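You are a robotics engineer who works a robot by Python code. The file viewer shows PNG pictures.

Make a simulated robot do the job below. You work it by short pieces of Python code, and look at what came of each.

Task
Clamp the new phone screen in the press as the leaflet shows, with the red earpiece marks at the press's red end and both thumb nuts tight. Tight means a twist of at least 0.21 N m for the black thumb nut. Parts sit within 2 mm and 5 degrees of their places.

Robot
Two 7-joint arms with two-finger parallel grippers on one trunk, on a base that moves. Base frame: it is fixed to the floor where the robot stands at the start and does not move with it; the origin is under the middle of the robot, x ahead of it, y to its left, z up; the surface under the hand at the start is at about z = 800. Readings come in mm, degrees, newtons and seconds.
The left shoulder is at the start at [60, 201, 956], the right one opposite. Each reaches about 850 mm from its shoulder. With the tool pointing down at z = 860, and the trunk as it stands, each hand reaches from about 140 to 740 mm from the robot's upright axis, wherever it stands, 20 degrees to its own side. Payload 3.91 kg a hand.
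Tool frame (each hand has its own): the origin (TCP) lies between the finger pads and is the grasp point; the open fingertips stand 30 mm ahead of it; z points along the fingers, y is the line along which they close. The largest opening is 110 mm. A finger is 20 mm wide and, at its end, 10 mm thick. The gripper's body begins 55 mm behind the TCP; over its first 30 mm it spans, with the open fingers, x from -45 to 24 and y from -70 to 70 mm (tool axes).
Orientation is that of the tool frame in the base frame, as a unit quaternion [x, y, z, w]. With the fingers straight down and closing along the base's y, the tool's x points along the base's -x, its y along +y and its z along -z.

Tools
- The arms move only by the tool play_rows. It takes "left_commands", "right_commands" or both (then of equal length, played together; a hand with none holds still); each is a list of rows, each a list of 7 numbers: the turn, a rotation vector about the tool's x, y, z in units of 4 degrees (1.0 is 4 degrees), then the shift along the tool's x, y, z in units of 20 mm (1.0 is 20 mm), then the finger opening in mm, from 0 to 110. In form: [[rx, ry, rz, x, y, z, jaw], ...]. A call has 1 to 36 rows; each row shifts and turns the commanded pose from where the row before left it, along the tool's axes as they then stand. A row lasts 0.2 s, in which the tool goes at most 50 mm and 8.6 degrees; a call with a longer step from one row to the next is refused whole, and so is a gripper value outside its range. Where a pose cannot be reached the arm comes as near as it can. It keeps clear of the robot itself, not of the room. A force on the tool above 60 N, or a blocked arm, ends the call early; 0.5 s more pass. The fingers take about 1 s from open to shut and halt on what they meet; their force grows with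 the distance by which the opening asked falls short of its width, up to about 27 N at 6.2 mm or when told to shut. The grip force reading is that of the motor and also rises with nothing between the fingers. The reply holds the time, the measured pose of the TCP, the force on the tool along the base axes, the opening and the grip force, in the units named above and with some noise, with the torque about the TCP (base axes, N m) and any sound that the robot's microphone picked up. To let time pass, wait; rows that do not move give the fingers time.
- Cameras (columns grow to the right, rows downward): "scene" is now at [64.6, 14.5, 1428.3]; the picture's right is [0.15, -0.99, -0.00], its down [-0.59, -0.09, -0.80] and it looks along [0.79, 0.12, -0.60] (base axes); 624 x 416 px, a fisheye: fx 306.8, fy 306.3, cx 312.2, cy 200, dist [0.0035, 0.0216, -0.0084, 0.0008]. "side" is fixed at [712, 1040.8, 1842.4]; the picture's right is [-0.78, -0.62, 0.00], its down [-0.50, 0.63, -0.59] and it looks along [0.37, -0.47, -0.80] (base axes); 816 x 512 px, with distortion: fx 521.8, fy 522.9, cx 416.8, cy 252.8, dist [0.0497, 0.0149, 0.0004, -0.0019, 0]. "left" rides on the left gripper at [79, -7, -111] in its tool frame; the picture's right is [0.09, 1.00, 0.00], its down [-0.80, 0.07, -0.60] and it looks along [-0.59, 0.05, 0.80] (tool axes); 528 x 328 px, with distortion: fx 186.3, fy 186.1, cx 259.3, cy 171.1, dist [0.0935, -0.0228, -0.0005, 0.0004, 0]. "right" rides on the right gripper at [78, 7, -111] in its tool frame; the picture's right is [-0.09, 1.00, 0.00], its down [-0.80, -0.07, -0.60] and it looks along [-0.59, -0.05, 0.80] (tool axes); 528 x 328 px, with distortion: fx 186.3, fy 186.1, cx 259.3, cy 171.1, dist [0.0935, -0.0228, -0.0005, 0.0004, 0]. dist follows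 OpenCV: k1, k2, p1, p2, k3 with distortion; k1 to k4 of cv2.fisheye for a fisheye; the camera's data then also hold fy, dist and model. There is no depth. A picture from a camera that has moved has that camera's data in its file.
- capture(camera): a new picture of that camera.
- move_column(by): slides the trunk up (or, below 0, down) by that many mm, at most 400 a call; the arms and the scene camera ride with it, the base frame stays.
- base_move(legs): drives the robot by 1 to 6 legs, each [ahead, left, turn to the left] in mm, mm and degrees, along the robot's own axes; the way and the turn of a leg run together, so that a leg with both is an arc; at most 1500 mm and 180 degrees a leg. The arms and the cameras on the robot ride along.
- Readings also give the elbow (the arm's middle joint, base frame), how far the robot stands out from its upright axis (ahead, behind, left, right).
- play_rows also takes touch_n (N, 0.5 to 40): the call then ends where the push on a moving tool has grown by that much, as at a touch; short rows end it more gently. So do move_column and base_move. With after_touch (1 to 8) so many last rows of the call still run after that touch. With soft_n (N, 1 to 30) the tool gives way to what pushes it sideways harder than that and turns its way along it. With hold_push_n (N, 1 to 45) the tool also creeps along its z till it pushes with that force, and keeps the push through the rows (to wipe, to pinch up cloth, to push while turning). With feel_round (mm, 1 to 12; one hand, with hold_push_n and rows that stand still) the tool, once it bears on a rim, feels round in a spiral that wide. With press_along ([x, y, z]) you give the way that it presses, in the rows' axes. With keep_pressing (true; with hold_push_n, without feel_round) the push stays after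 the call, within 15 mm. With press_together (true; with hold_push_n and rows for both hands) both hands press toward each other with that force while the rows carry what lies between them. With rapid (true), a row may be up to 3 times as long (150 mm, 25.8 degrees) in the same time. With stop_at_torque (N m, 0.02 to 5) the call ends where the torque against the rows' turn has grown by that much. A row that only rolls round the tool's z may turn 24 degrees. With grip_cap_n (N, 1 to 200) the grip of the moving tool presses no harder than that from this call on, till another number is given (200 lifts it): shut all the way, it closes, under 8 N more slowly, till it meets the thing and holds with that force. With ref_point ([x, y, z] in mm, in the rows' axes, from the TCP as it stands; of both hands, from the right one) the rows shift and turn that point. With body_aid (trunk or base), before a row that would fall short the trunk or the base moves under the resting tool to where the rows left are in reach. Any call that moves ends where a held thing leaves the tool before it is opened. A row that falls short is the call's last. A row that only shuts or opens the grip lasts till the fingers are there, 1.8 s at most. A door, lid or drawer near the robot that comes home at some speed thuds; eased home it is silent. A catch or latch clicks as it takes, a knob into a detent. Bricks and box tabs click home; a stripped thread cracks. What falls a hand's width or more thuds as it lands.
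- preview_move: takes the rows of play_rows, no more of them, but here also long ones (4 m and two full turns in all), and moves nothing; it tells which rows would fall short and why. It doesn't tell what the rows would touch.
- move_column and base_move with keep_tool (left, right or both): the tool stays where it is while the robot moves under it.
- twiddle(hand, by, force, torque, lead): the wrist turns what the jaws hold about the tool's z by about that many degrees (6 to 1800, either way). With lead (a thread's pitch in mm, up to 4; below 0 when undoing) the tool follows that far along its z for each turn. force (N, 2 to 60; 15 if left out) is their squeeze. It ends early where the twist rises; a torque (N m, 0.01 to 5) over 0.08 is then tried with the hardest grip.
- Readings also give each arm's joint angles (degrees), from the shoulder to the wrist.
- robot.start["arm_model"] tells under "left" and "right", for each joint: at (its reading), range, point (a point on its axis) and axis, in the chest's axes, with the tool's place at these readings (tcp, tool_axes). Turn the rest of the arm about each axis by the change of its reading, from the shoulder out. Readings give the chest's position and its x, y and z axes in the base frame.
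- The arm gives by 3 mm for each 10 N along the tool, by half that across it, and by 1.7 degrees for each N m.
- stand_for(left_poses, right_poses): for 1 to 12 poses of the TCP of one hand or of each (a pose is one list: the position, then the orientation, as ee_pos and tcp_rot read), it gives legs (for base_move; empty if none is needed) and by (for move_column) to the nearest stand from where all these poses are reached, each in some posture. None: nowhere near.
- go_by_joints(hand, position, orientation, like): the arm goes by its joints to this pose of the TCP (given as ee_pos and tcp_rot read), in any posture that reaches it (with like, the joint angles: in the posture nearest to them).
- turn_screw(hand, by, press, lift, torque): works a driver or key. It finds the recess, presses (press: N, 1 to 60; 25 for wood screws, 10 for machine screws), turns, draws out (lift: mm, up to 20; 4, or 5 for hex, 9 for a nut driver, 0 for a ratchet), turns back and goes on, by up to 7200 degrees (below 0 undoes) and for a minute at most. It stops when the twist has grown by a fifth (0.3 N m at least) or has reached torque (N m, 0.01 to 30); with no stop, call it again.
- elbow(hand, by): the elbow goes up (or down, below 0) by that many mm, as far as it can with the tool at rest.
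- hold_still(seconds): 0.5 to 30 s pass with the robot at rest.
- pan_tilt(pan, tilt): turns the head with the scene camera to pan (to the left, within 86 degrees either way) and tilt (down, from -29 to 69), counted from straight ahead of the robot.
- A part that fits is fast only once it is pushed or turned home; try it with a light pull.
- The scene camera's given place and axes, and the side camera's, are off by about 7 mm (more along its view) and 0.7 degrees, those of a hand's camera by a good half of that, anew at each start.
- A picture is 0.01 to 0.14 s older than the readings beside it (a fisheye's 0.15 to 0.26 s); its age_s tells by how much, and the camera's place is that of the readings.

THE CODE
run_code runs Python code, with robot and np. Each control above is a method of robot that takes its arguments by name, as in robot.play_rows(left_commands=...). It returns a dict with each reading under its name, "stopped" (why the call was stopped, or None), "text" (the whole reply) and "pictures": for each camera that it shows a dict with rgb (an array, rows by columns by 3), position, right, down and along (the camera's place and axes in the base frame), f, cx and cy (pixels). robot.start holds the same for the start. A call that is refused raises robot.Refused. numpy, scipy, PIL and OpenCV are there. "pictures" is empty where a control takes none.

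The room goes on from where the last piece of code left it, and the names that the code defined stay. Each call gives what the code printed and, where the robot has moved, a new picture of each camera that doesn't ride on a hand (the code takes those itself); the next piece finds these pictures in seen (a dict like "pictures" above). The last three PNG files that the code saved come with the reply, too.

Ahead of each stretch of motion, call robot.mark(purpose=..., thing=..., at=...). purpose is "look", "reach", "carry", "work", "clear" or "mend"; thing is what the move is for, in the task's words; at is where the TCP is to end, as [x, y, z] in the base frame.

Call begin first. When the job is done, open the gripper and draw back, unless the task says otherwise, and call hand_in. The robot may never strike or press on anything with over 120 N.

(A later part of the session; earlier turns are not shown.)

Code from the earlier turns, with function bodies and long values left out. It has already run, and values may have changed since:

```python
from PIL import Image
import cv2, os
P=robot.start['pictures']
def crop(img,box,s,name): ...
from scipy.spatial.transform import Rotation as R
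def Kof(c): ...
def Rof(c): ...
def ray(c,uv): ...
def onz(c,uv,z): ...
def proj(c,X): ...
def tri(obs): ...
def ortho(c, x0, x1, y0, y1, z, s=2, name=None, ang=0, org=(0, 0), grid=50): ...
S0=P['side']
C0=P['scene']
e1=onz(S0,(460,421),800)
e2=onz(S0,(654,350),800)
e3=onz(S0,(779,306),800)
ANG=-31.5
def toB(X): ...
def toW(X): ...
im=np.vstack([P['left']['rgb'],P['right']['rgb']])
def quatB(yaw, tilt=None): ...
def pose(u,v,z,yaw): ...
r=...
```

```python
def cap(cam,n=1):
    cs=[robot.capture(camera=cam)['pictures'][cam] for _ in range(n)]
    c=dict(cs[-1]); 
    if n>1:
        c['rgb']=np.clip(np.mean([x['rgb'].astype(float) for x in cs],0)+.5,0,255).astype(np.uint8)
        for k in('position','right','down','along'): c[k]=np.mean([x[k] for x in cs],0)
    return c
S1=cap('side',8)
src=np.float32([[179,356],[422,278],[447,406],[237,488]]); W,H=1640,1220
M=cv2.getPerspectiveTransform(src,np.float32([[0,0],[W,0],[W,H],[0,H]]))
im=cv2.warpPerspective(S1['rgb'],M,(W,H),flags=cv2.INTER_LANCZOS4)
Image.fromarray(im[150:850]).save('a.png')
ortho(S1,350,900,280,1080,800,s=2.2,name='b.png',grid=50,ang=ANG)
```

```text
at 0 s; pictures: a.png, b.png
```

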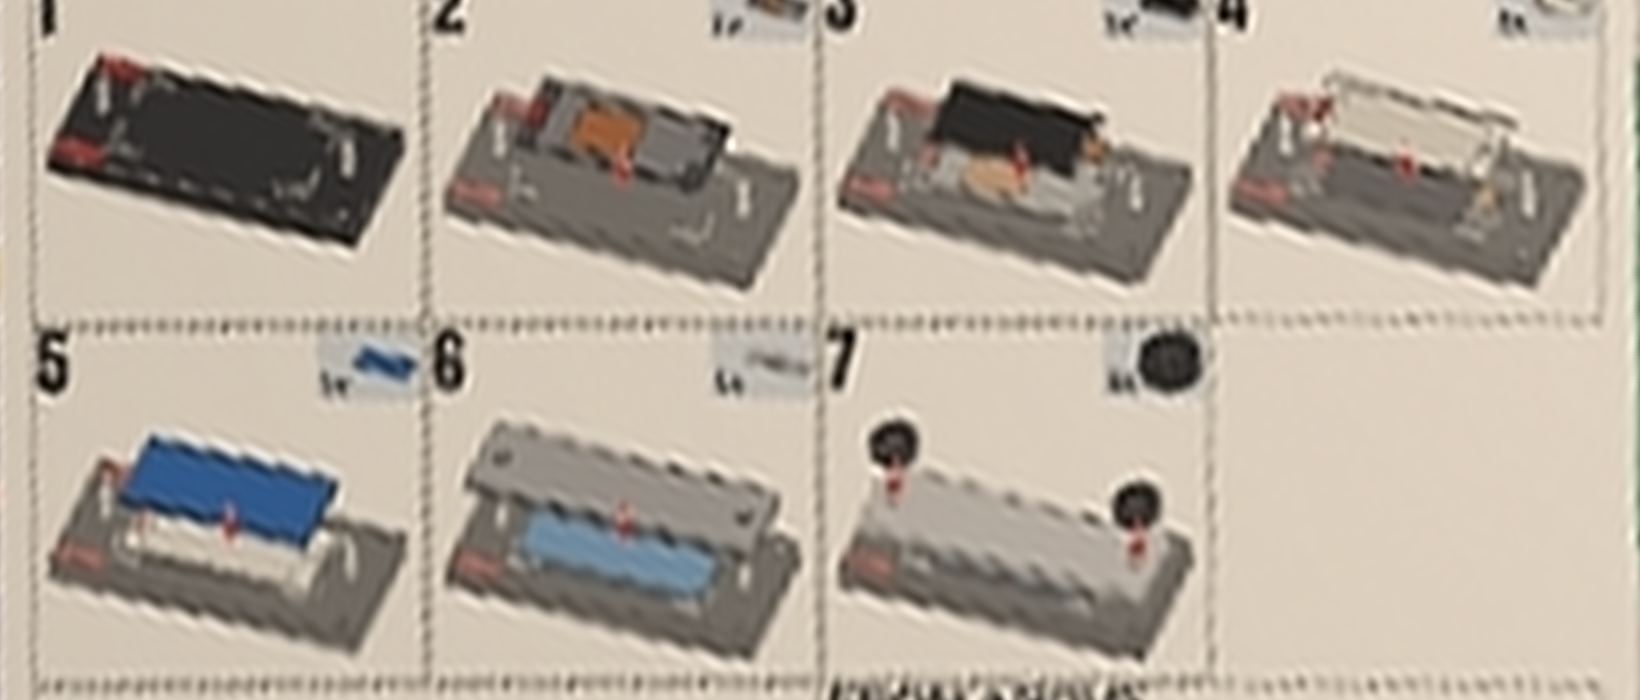

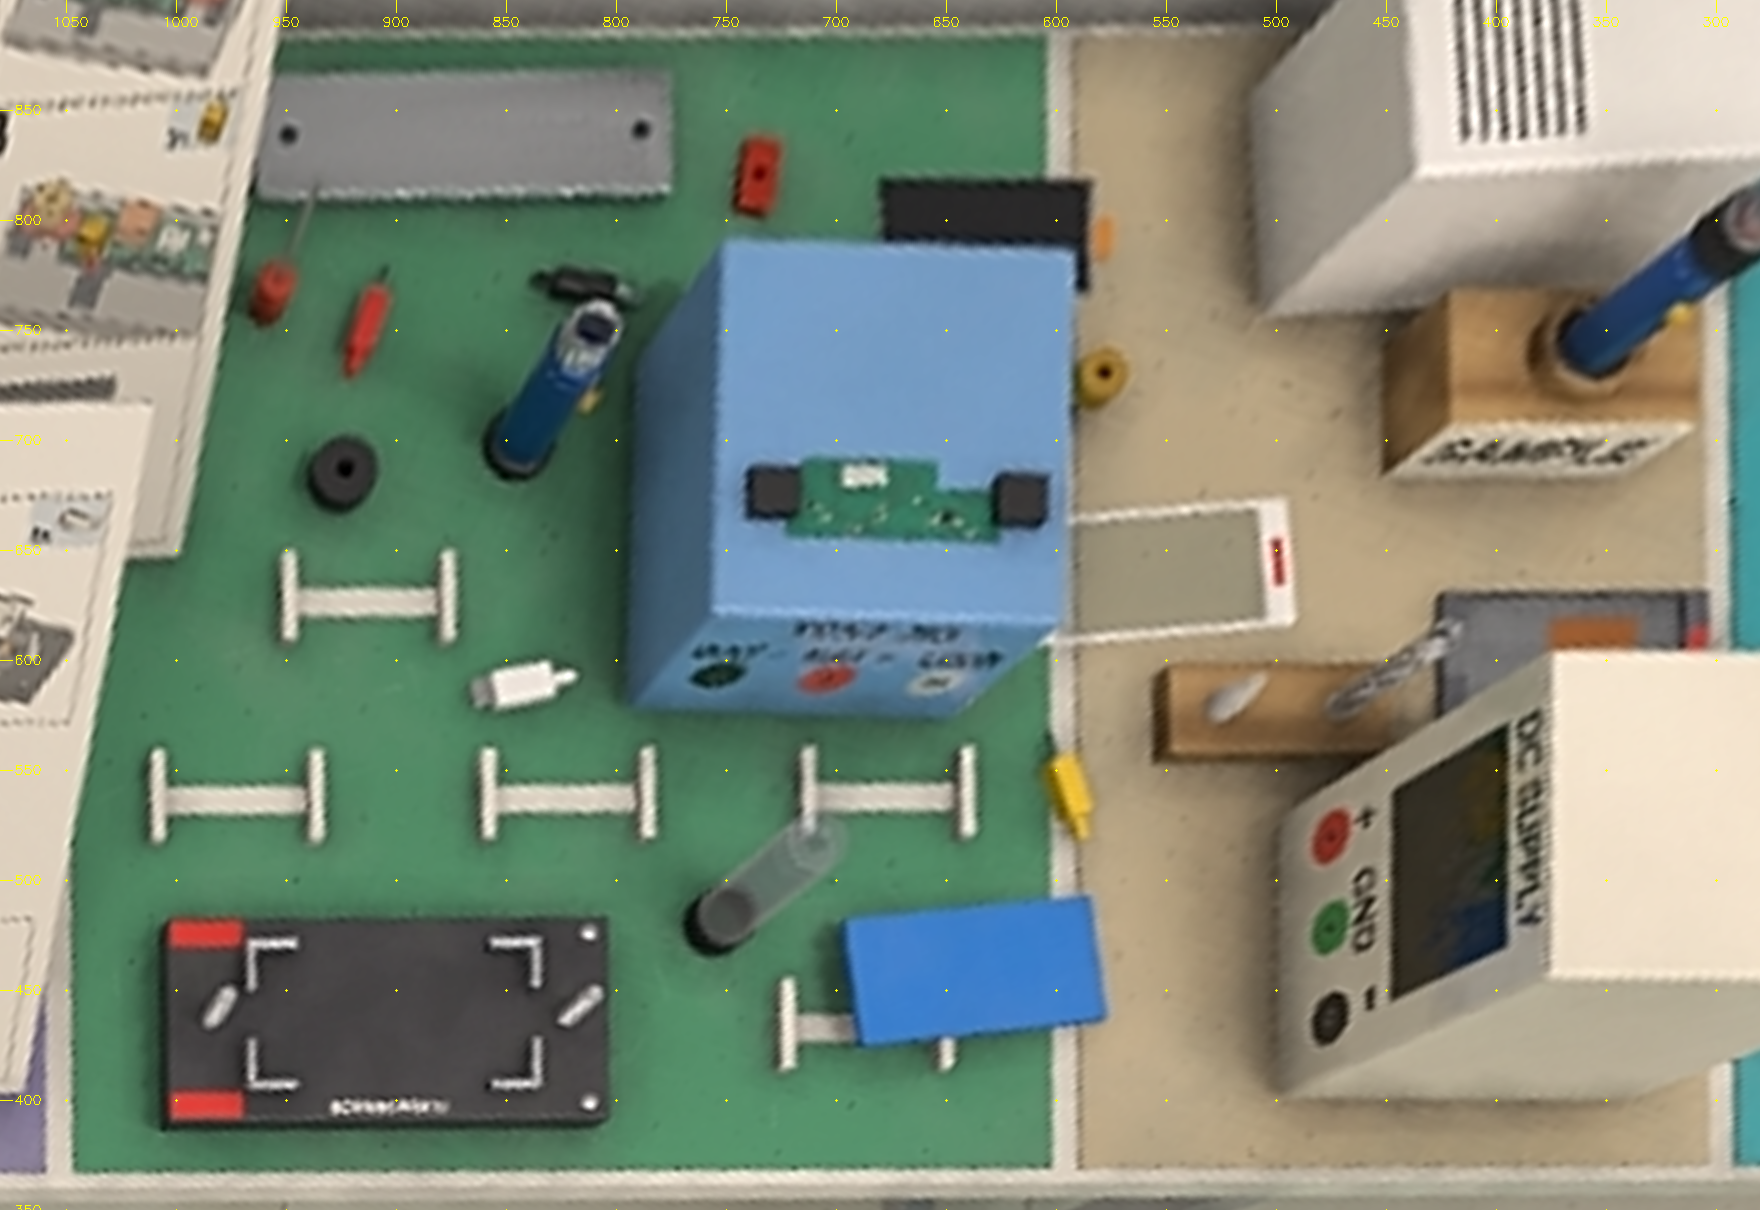

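```python
from scipy.spatial.transform import Slerp
from scipy.optimize import least_squares
AM=robot.start['arm_model']
def fk(hand,q):
    m=AM[hand]; Rr=np.eye(3); t=np.zeros(3); pts=[]
    for i in range(7):
        p=np.array(m['point'][i]); a=np.array(m['axis'][i]); a=a/np.linalg.norm(a)
        pts.append(Rr@p+t)
        Ri=R.from_rotvec(a*np.radians(q[i]-m['at'][i])).as_matrix()
        t=Rr@(p-Ri@p)+t; Rr=Rr@Ri
    return Rr@np.array(m['tcp'])+t, Rr@np.array(m['tool_axes']).T, np.array(pts)
def ik(hand,p,Rm,q0):
    lo,hi=np.array(AM[hand]['range']).T; q0=np.array(q0,float)
    def f(q):
        a,b,_=fk(hand,q); return np.r_[a-p,200*R.from_matrix(b.T@Rm).as_rotvec(),0.01*(q-q0)]
    s=least_squares(f,np.clip(q0,lo+1,hi-1),bounds=(lo,hi)); return s.x,np.linalg.norm(s.fun[:6])
def Rrob(yaw): return (R.from_euler('z',yaw,degrees=True)*R.from_quat([0,1,0,0])).as_matrix()
for (bu,bv) in [(170,790)]:
    for hand,lst in (('right',[('frame',603,365,832,-90),('mid',450,600,1000,0),('press',437,905,845,90),('lcd',795,630,832,90),('glass',638,570,832,-90),('pad',460,637,840,90)]),('left',[('park',420,1120,1060,0),('plate',825,868,832,-90),('plate',825,868,832,90),('press',437,905,860,90),('press',437,905,860,-90),('nut',683,924,835,0),('stud',437,985,860,0),('stud2',437,823,860,0)])):
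        q=AM[hand]['at']
        for n,u,v,z,yw in lst:
            q1,e=ik(hand,np.array([u-bu,v-bv,z-955]),Rrob(yw),q if hand=='right' else AM[hand]['at']); q=q1
            print(hand,n,q.round(),round(e,1),'elbow',(fk(hand,q)[2][3]+[bu,bv,955]).round())

LAST=robot.start
CMD={}
def upd(r):
    global LAST
    LAST=r; return r
def cur(hand,r=None):
    r=r or LAST
    return np.array(r[hand+'_ee_pos'],float),R.from_quat(r[hand+'_tcp_rot'])
def yawof(Rq):
    x=Rq.apply([1,0,0]); return (np.degrees(np.arctan2(-x[1],-x[0]))-ANG+180)%360-180
def show(r=None,hands=('left','right')):
    r=r or LAST
    print('t',r['clock'],'stopped',r['stopped'])
    for h in hands:
        p,q=cur(h,r); z=toB(q.apply([0,0,1]))
        print(h,'B',toB(p),'yaw %.2f'%yawof(q),'lean(u,v) %.2f %.2f'%(np.degrees(z[0]),np.degrees(z[1])),'F',toB(r[h+'_contact_force']),'T',r[h+'_torque'],'w',r[h+'_gripper_width'],'g',r[h+'_grasp_force'],'q',np.round(r[h+'_joint angles']))
def RB(yaw,pitch=0,roll=0):
    return quatB(yaw)*R.from_euler('yx',[pitch,roll],degrees=True)
def plan(hand,wps,jaw0=None,v=40.,w=8.0,blend=3,start=None,ease=True):
    # wps: (bench xyz, Rotation or None, jaw or None[, speed]); returns list of (p,R,jaw)
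    p0,R0=start if start is not None else cur(hand)
    j0=JAW[hand] if jaw0 is None else jaw0
    Ps=[p0];Rs=[R0];Js=[j0];T=[0.]
    for wp in wps:
        p=toW(wp[0]); Rq=wp[1] if wp[1] is not None else Rs[-1]; j=wp[2] if wp[2] is not None else Js[-1]
        vv=wp[3] if len(wp)>3 else v
        T.append(T[-1]+max(np.linalg.norm(p-Ps[-1])/vv,np.degrees((Rs[-1].inv()*Rq).magnitude())/w,0.3))
        Ps.append(p);Rs.append(Rq);Js.append(j)
    T=np.array(T);Ps=np.array(Ps); sl=Slerp(T,R.concatenate(Rs))
    b=blend if ease else 0
    n=int(np.ceil(T[-1]+b)); out=[]
    for k in range(1,n+1):
        tk=k*(T[-1]+b)/n
        ts=np.clip(tk-np.linspace(0,b,13),0,T[-1])
        p=np.stack([np.interp(ts,T,Ps[:,i]) for i in range(3)],1).mean(0)
        out.append((p,sl(ts).mean(),float(np.interp(ts,T,Js).mean())))
    return (p0,R0),out
def torows(st,path):
    p,Rq=st; rows=[]
    for p1,R1,j in path:
        rows.append([*map(float,np.degrees((Rq.inv()*R1).as_rotvec())/4),*map(float,Rq.inv().apply(p1-p)/20),float(np.clip(j,0,110))]); p,Rq=p1,R1
    return rows
JAW={'left':110.,'right':110.}
def go(hand,wps,dry=False,kw={},**a):
    st,path=plan(hand,wps,**a); rows=torows(st,path)
    if dry:
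        print(len(rows),'rows',robot.preview_move(**{hand+'_commands':rows[:36]})['text'][:600]); return st,path
    for i in range(0,len(rows),36):
        r=upd(robot.play_rows(**{hand+'_commands':rows[i:i+36]},**kw)); JAW[hand]=rows[i:i+36][-1][6]
        if r['stopped']: break
    CMD[hand]=path[-1][:2]
    show(r,(hand,)); return r
_=go('left',[(toB([250,330,1070]),R.from_quat([0,1,0,0]),None)],dry=True)
```

```text
right frame [ 10.  27. -21.  94. -10.  52.  67.] 0.0 elbow [ 377.  460. 1230.]
right mid [-18.  -9.   5. 118. -18.  79.  27.] 0.0 elbow [ 178.  459. 1263.]
right press [-39.  46.  24. 106. -34.  55.  -5.] 0.0 elbow [ 415.  651. 1230.]
right lcd [  2.  58.  19.  56. -37.  75. -68.] 0.0 elbow [ 515.  519. 1120.]
right glass [-32.  38. -43. 100.   7.  49.  82.] 0.0 elbow [ 406.  602. 1243.]
right pad [-30.  13. -13. 134. -25.  42. -53.] 0.0 elbow [ 294.  511. 1278.]
left park [ -7. -21.  -7. 107. -23.  93.  -1.] 0.0 elbow [ 109. 1113. 1247.]
left plate [-10.  69.  11.  38. -30.  80. -68.] 0.0 elbow [ 539.  981. 1089.]
left plate [-17.  69. -12.  38.  -9.  78. 105.] 0.0 elbow [ 530.  945. 1102.]
left press [-35.  11.  -6. 135. -23.  47. 137.] 0.0 elbow [ 282. 1070. 1280.]
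left press [-14.  12.  17. 135. -28.  48. -38.] 0.0 elbow [ 294. 1090. 1272.]
left nut [-12.  41.  -1.  88. -23.  57.  25.] 0.0 elbow [ 446. 1034. 1211.]
left stud [-11.   2.   1. 138. -27.  48.  31.] 0.0 elbow [ 238. 1105. 1273.]
left stud2 [-38.  22.   6. 127. -23.  47.  62.] 0.0 elbow [ 329. 1025. 1276.]
9 rows every row is in reach
at 0 s; pictures: scene, side
```

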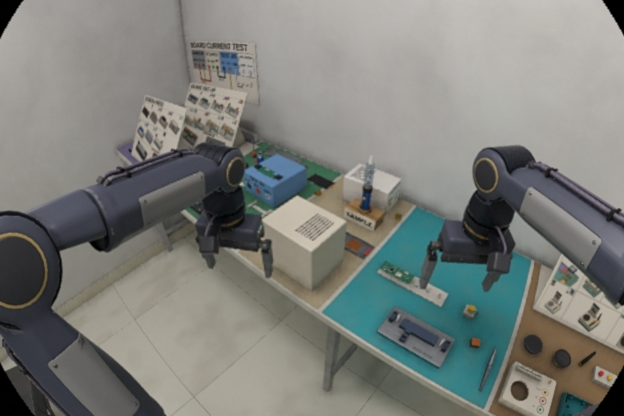

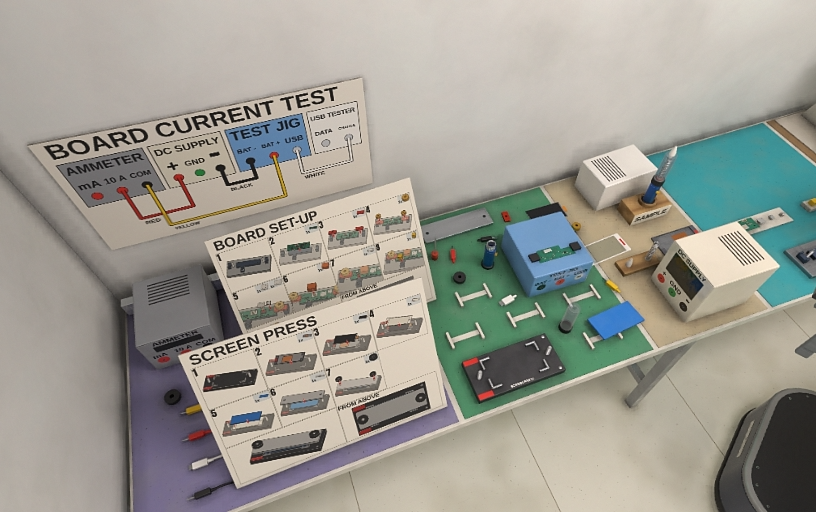

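```python
robot.mark(purpose='clear',thing='left hand, clear of the leaflet for the drive',at=[250,330,1070])
go('left',[(toB([250,330,1070]),R.from_quat([0,1,0,0]),None)])
tw=toW([175,820])-np.array([-1.3,2.9]); th=np.radians(ANG-0.1)
al=R.from_euler('z',-th/2).apply([*tw,0])[:2]/(np.sin(th/2)/(th/2)); print(al)
robot.mark(purpose='reach',thing='phone frame and press',at=list(toW([581,638,1037])))
r=upd(robot.base_move(legs=[[float(al[0]),float(al[1]),ANG-0.1]])); print(r['text']); show(); print(toB(r['robot x, y, heading']))
```

```text
t 2.8 stopped None
left B [  39.3  411.9 1069.7] yaw 31.50 lean(u,v) -0.10 -0.06 F [-0.1  0.1 -0.5] T [0.01, 0.01, -0.01] w 110.2 g 0.1 q [ -5. -21.  -5. 106. -22.  95.  -2.]
[397.4 749.1]
clock: 7.4
left_ee_pos: [959.3, 758.1, 1069.6]
left_tcp_rot: [0.269, 0.963, 0.001, -0.001]
left_contact_force: [0.0, 0.9, -0.7]
left_torque: [0.02, 0.02, -0.01]
left_gripper_width: 110.2
left_grasp_force: 0.0
left_joint angles: [-5.0, -21.2, -5.2, 105.7, -22.0, 95.1, -1.9]
left_elbow: [684.3, 910.2, 1245.0]
right_ee_pos: [826.4, 236.6, 1036.7]
right_tcp_rot: [0.268, 0.963, 0.0, -0.001]
right_contact_force: [1.0, 0.3, -0.4]
right_torque: [-0.02, 0.02, 0.01]
right_gripper_width: 109.8
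right_grasp_force: 0.0
right_joint angles: [-13.1, 10.3, 6.3, 92.6, -20.1, 84.5, 22.6]
right_elbow: [517.9, 284.0, 1271.4]
trunk travel left (down, up): [-400.0, 190.0]
robot x, y, heading: [574.7, 602.0, -31.1]
stands out: [455.0, 287.0, 400.0, 374.0]
chest position: [574.7, 603.4, 955.2]
chest axes: [[0.8556, -0.5177, -0.0007], [0.5177, 0.8556, -0.0001], [0.0006, -0.0003, 1.0]]
head pan, tilt: [8.9, 36.9]
t 7.4 stopped None
left B [ 421.8 1147.6 1069.6] yaw 0.29 lean(u,v) -0.14 0.08 F [-0.5  0.8 -0.7] T [0.02, 0.02, -0.01] w 110.2 g 0.0 q [ -5. -21.  -5. 106. -22.  95.  -2.]
right B [ 581.   633.5 1036.7] yaw 0.40 lean(u,v) -0.11 -0.03 F [ 0.7  0.8 -0.4] T [-0.02, 0.02, 0.01] w 109.8 g 0.0 q [-13.  10.   6.  93. -20.  84.  23.]
[175.5 813.6 -31.1]
at 7 s; pictures: scene, side
```

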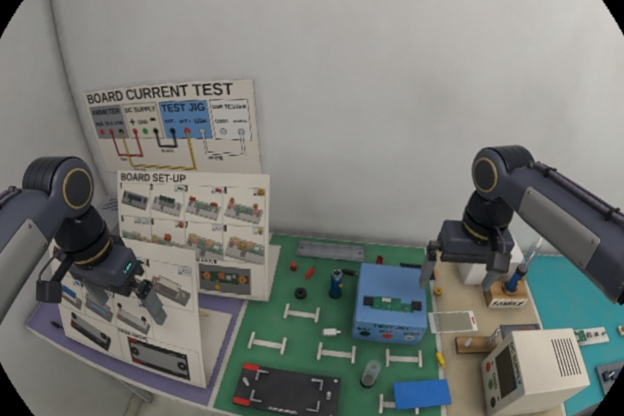

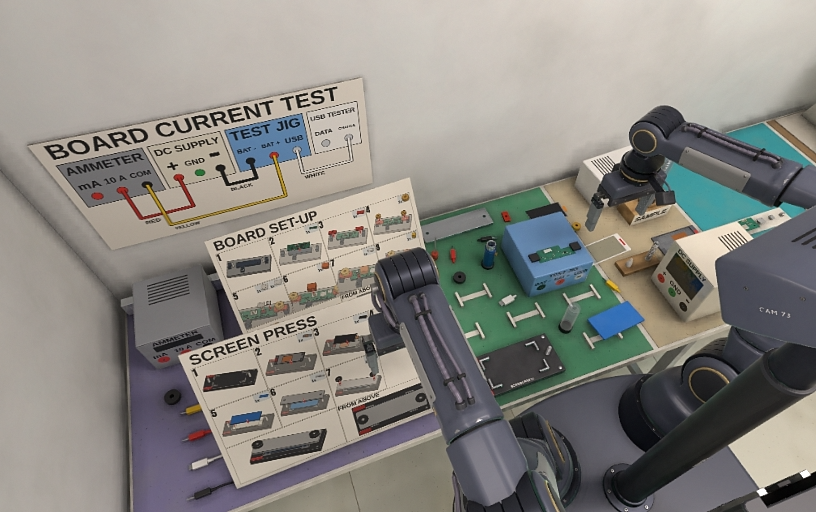

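```python
robot.mark(purpose='look',thing='press and parts',at=list(LAST['right_ee_pos']))
r=upd(robot.pan_tilt(pan=-5,tilt=60))
C1=cap('scene',6); R1=cap('right',4); L1=cap('left',4)
ortho(C1,350,900,280,1080,800,s=2.0,name='a.png',grid=50,ang=ANG)
crop(R1['rgb'],(0,0,528,220),3,'b.png'); crop(L1['rgb'],(0,0,528,220),3,'c.png')
```

```text
at 9 s; pictures: scene, side, a.png, b.png, c.png
```

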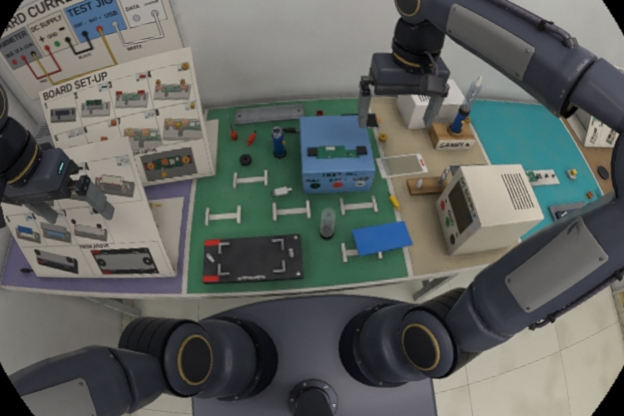

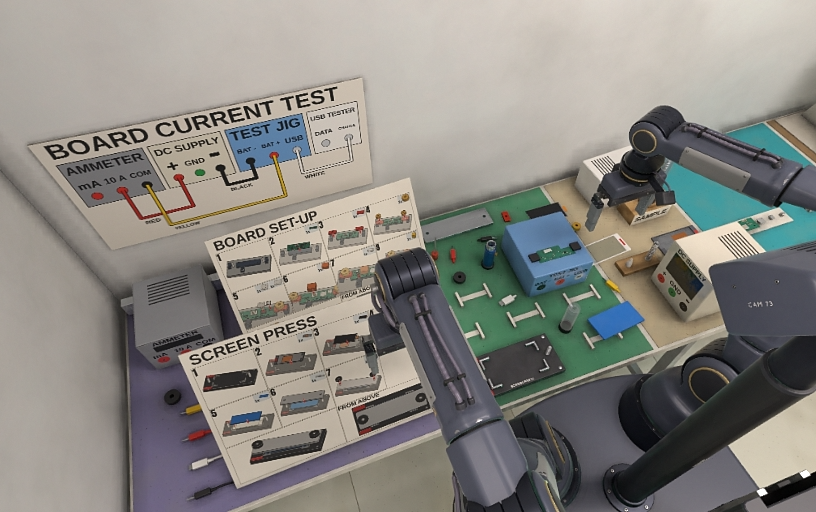

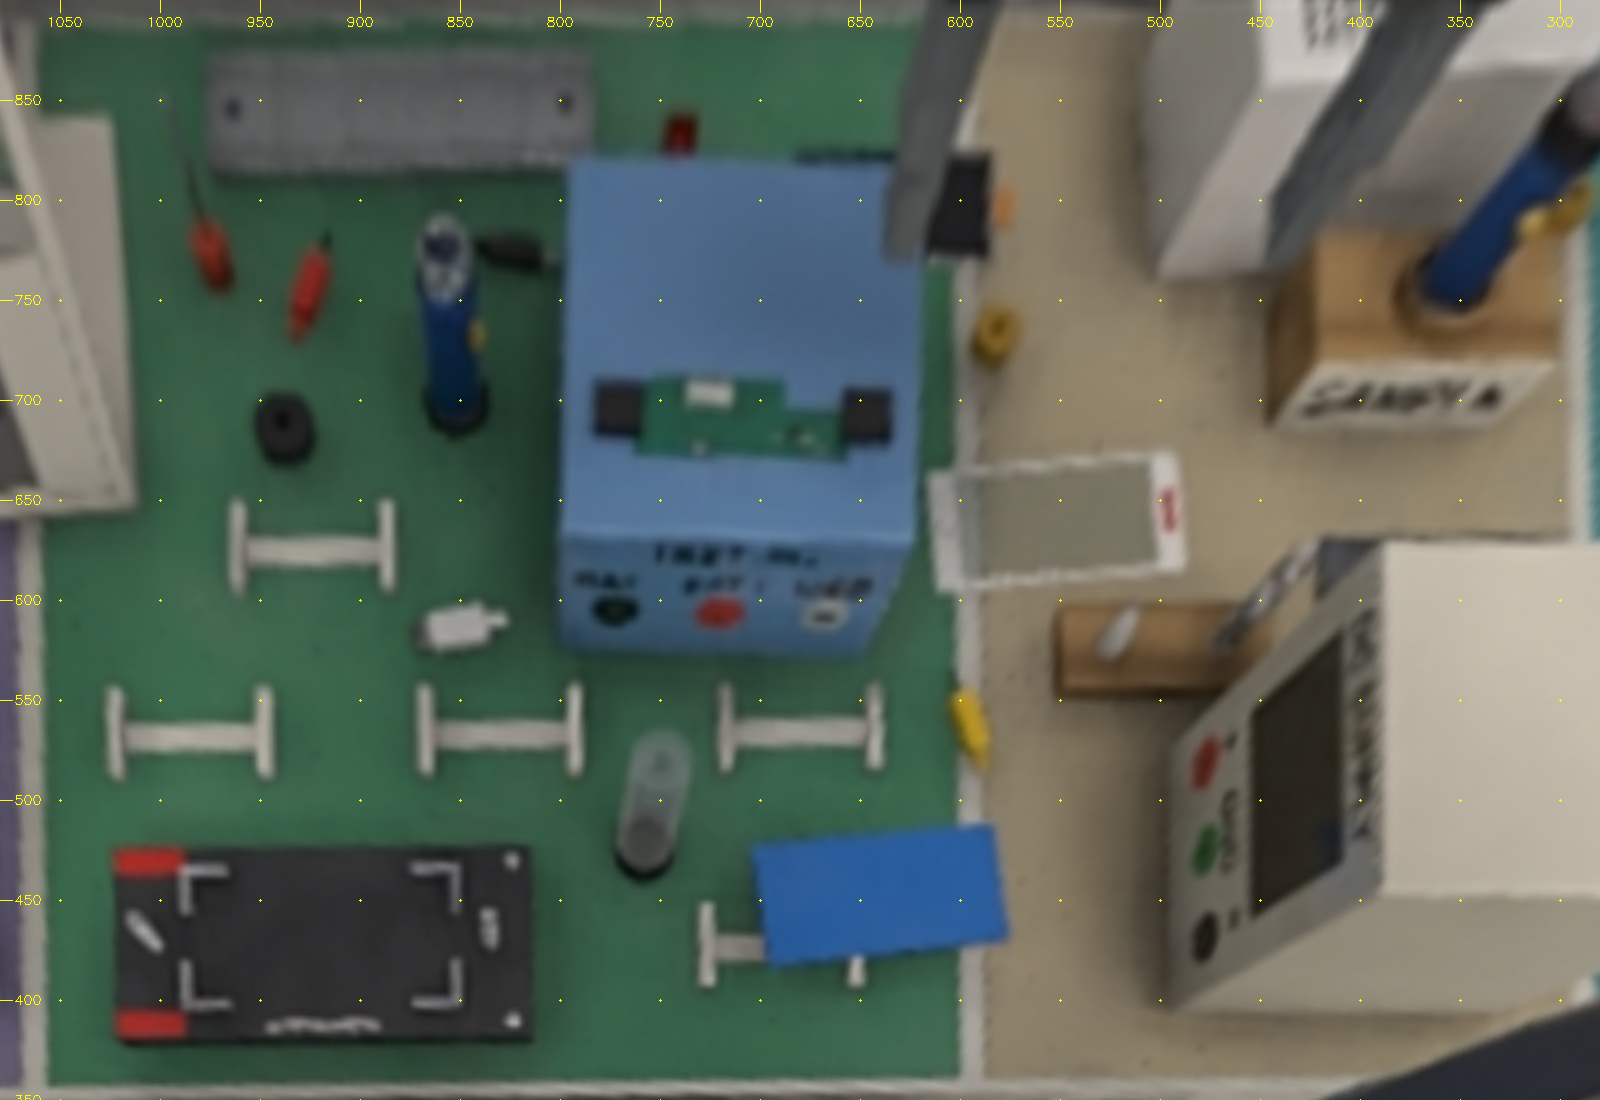

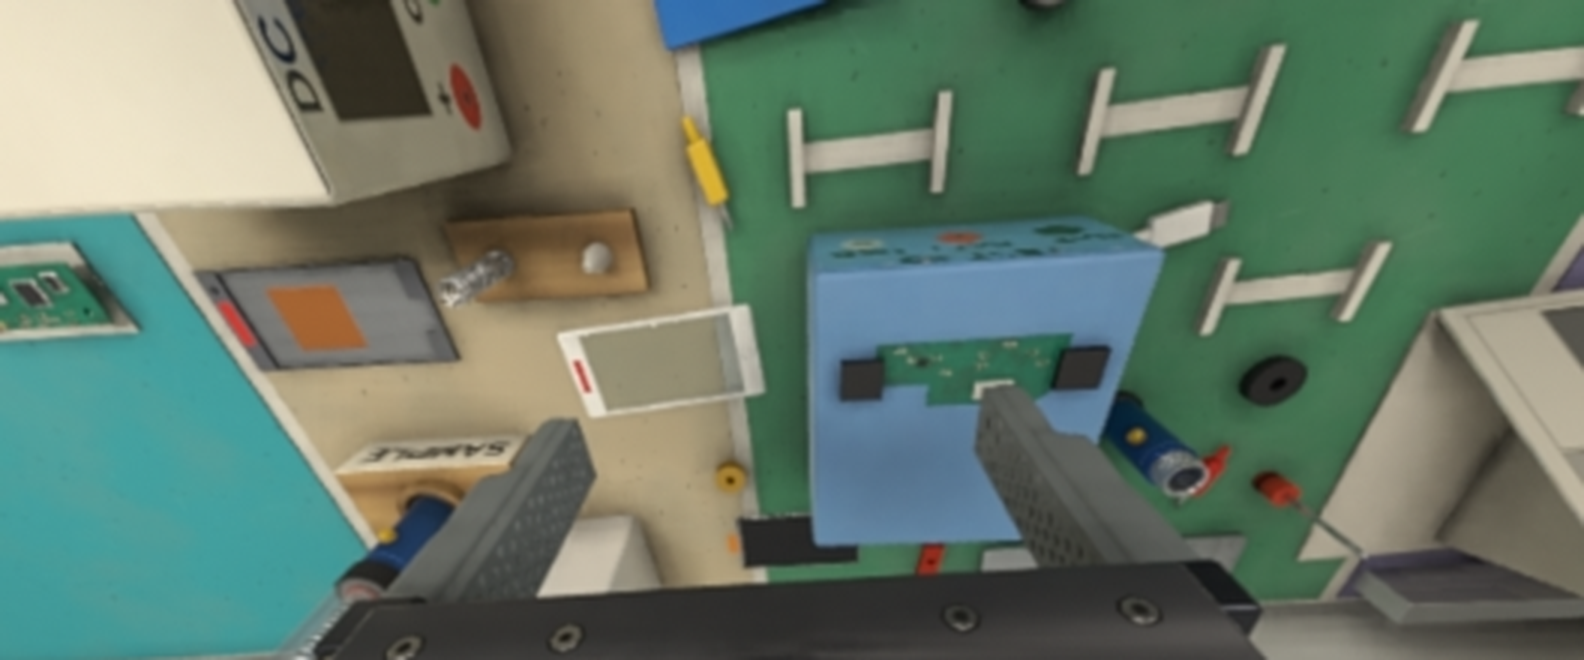

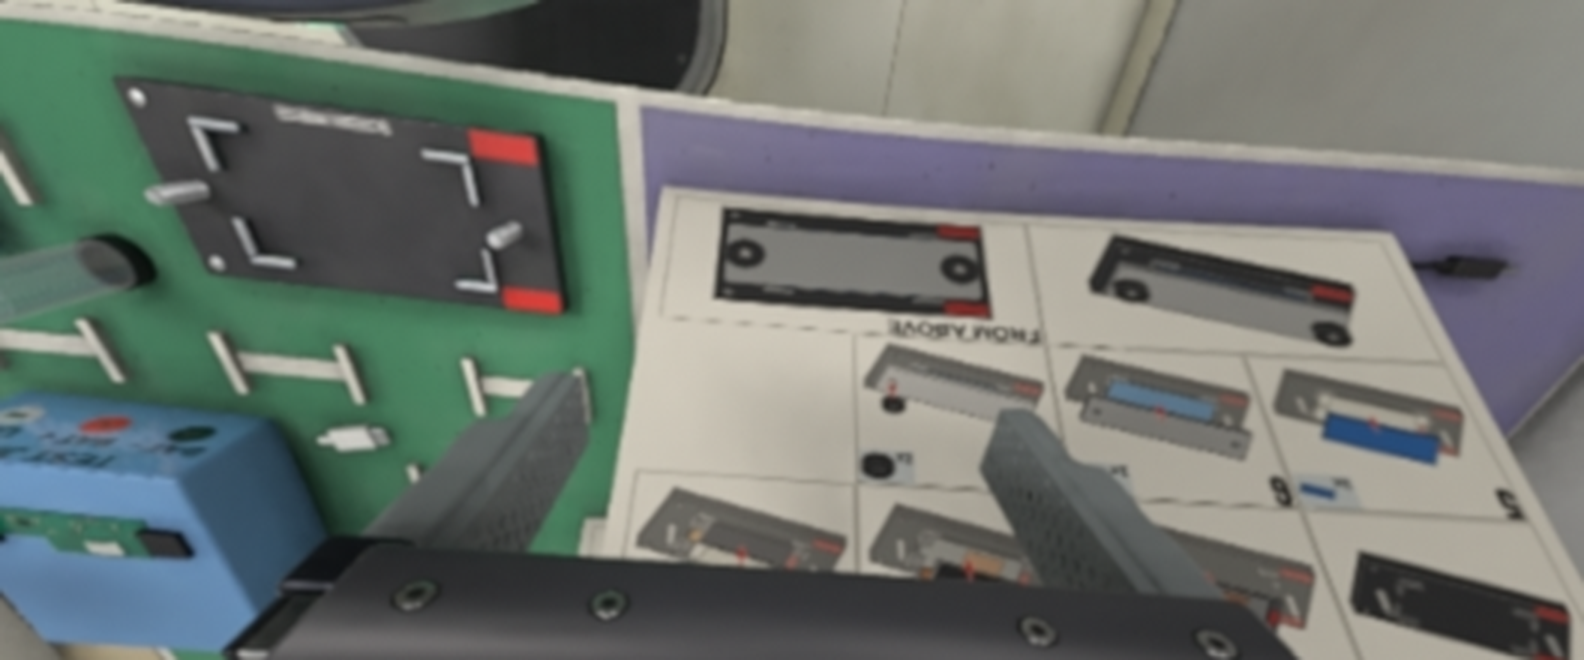

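```python
R1['ee']=cur('right'); L1['ee']=cur('left'); R1['hand']='right'; L1['hand']='left'
print(robot.capture(camera='right').keys())
ortho(R1,480,860,260,700,800,s=3.5,name='a.png',grid=20,ang=ANG)
ortho(L1,360,600,720,1080,808,s=4,name='b.png',grid=20,ang=ANG)
for c in (R1,L1,P['right'],P['left']):
    h=c.get('hand') or ('right' if c is P['right'] else 'left')
    p,q=c['ee'] if 'ee' in c else cur(h,robot.start)
    print(h,q.inv().apply(c['position']-p),(q.inv().as_matrix()@Rof(c)).T.round(4).tolist())
```

```text
dict_keys(['stopped', 'text', 'taken', 'pictures'])
right [  77.9    5.4 -112.6] [[-0.0897, 0.9959, -0.001], [-0.801, -0.0728, -0.594], [-0.5917, -0.0524, 0.8044]]
left [  79.5   -8.3 -110.9] [[0.0888, 0.9961, 0.0018], [-0.8005, 0.0724, -0.595], [-0.5928, 0.0514, 0.8037]]
right [  78.7    6.4 -111.5] [[-0.0903, 0.9959, 0.0006], [-0.8, -0.0722, -0.5957], [-0.5932, -0.0543, 0.8032]]
left [  78.9   -8.1 -110.2] [[0.0884, 0.9961, -0.0007], [-0.8013, 0.0706, -0.5941], [-0.5917, 0.0531, 0.8044]]
at 9 s; pictures: a.png, b.png
```

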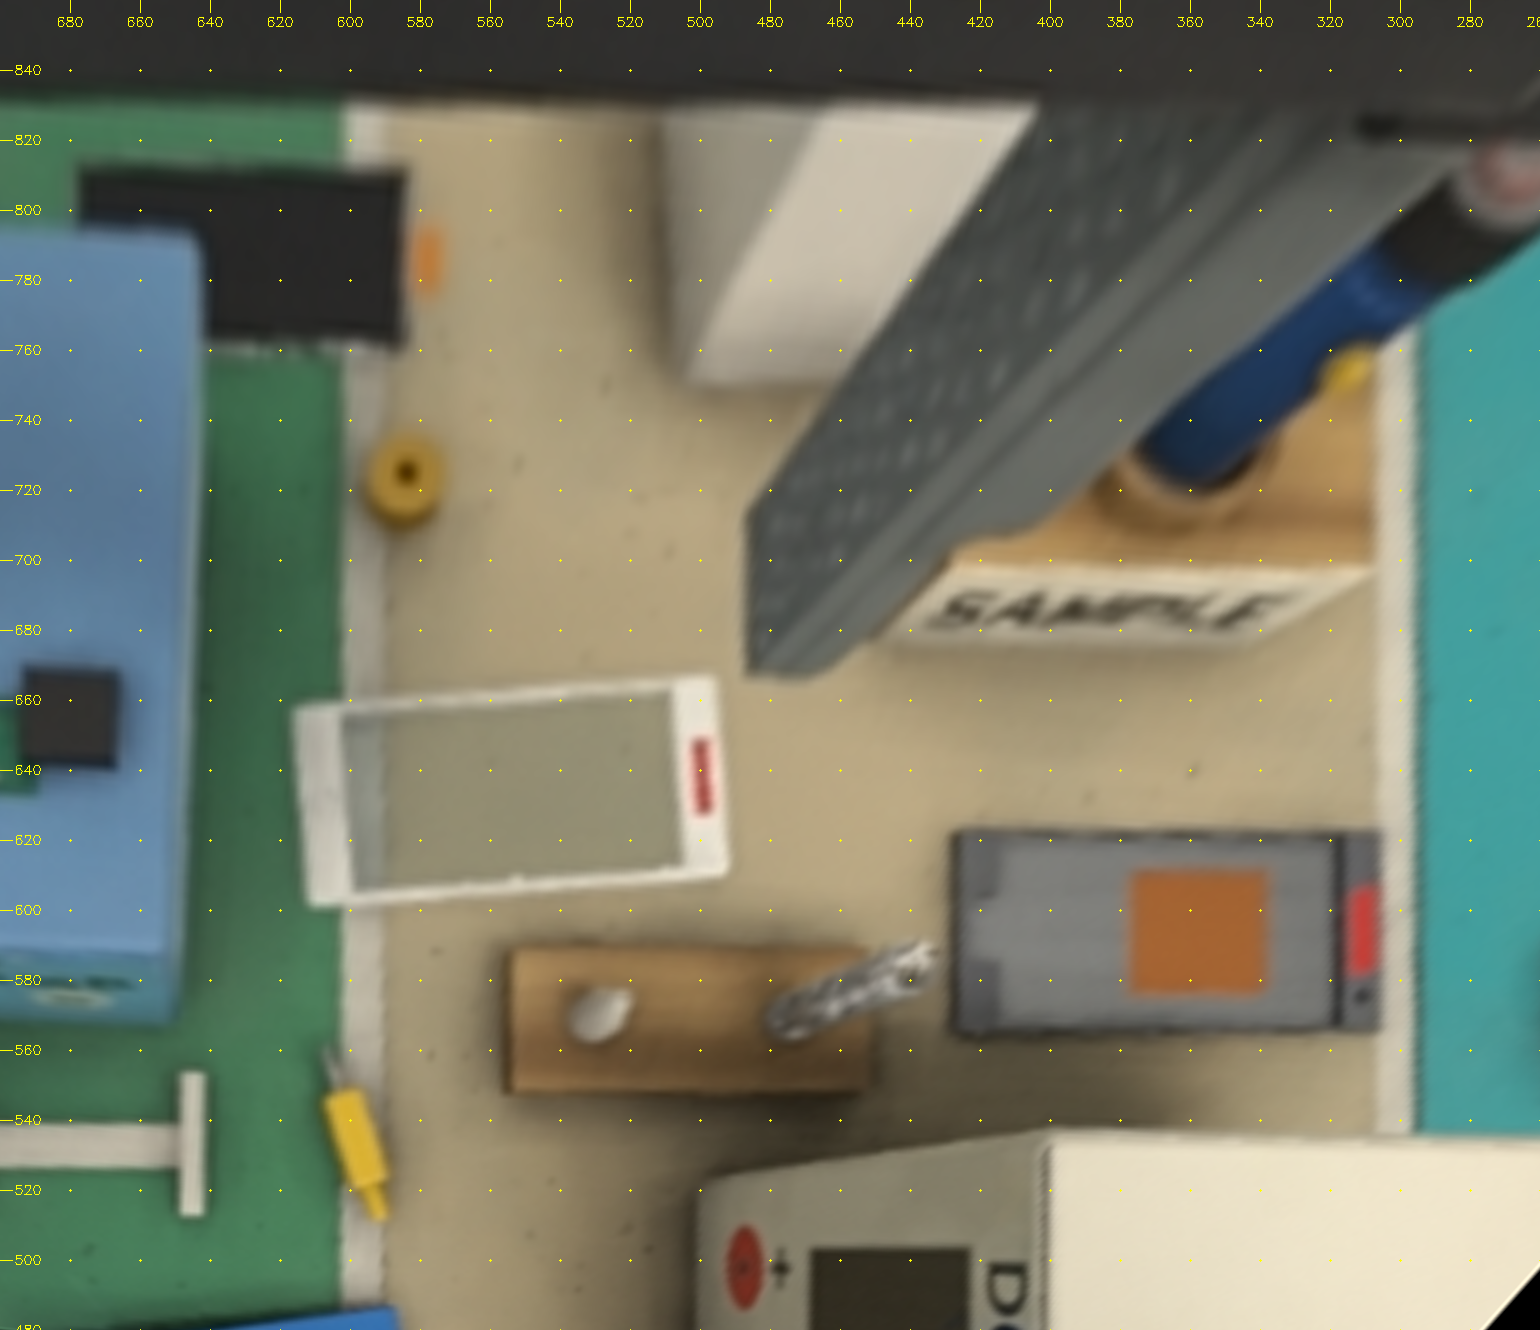

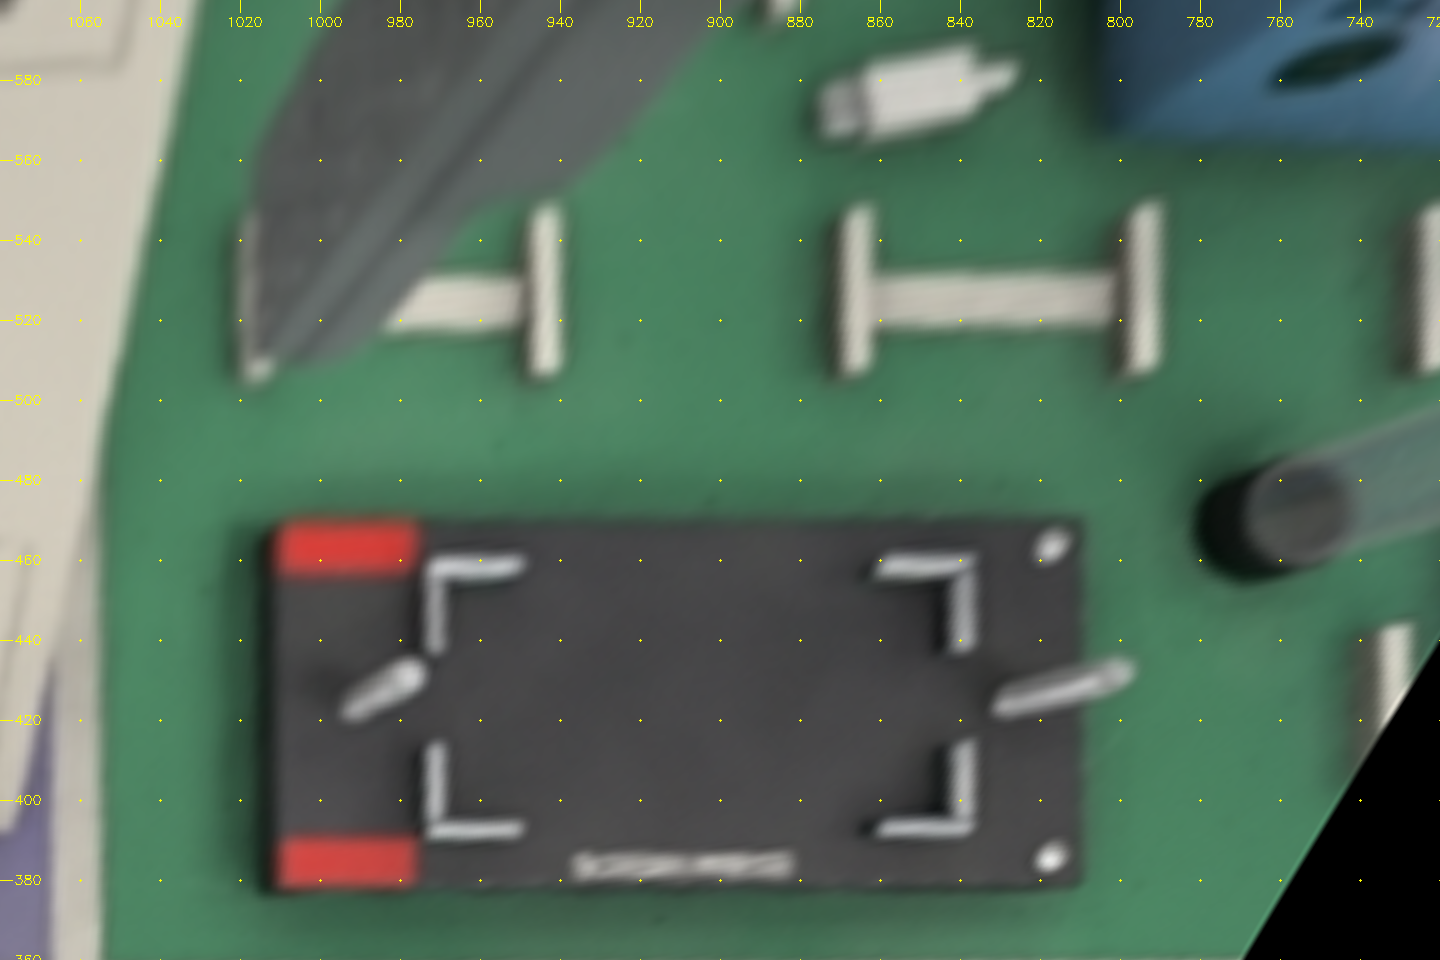

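```python
PICS={}
def snap(hand,name,n=5):
    c=cap(hand,n); c['hand']=hand; c['ee']=cur(hand); c['w']=LAST[hand+'_gripper_width']; PICS[name]=c; return c
PICS['R1']=R1; PICS['L1']=L1
robot.mark(purpose='reach',thing='phone frame',at=list(toW([594,367,831])))
go('right',[([598,385,1005],RB(-85),78),([598,367,965],RB(-90),74)])
c=snap('right','R2')
crop(c['rgb'],(0,0,528,220),3,'b.png')
ortho(c,500,700,260,520,803,s=5,name='a.png',grid=20,ang=ANG);
```

```text
t 13.1 stopped None
right B [597.2 366.8 965.1] yaw -90.09 lean(u,v) -0.21 -0.14 F [ 0.4 -0.   0.3] T [0.03, 0.01, 0.02] w 74.1 g 0.1 q [ 10.  15. -18.  83. -14.  74.  66.]
at 13 s; pictures: scene, side, b.png, a.png
```

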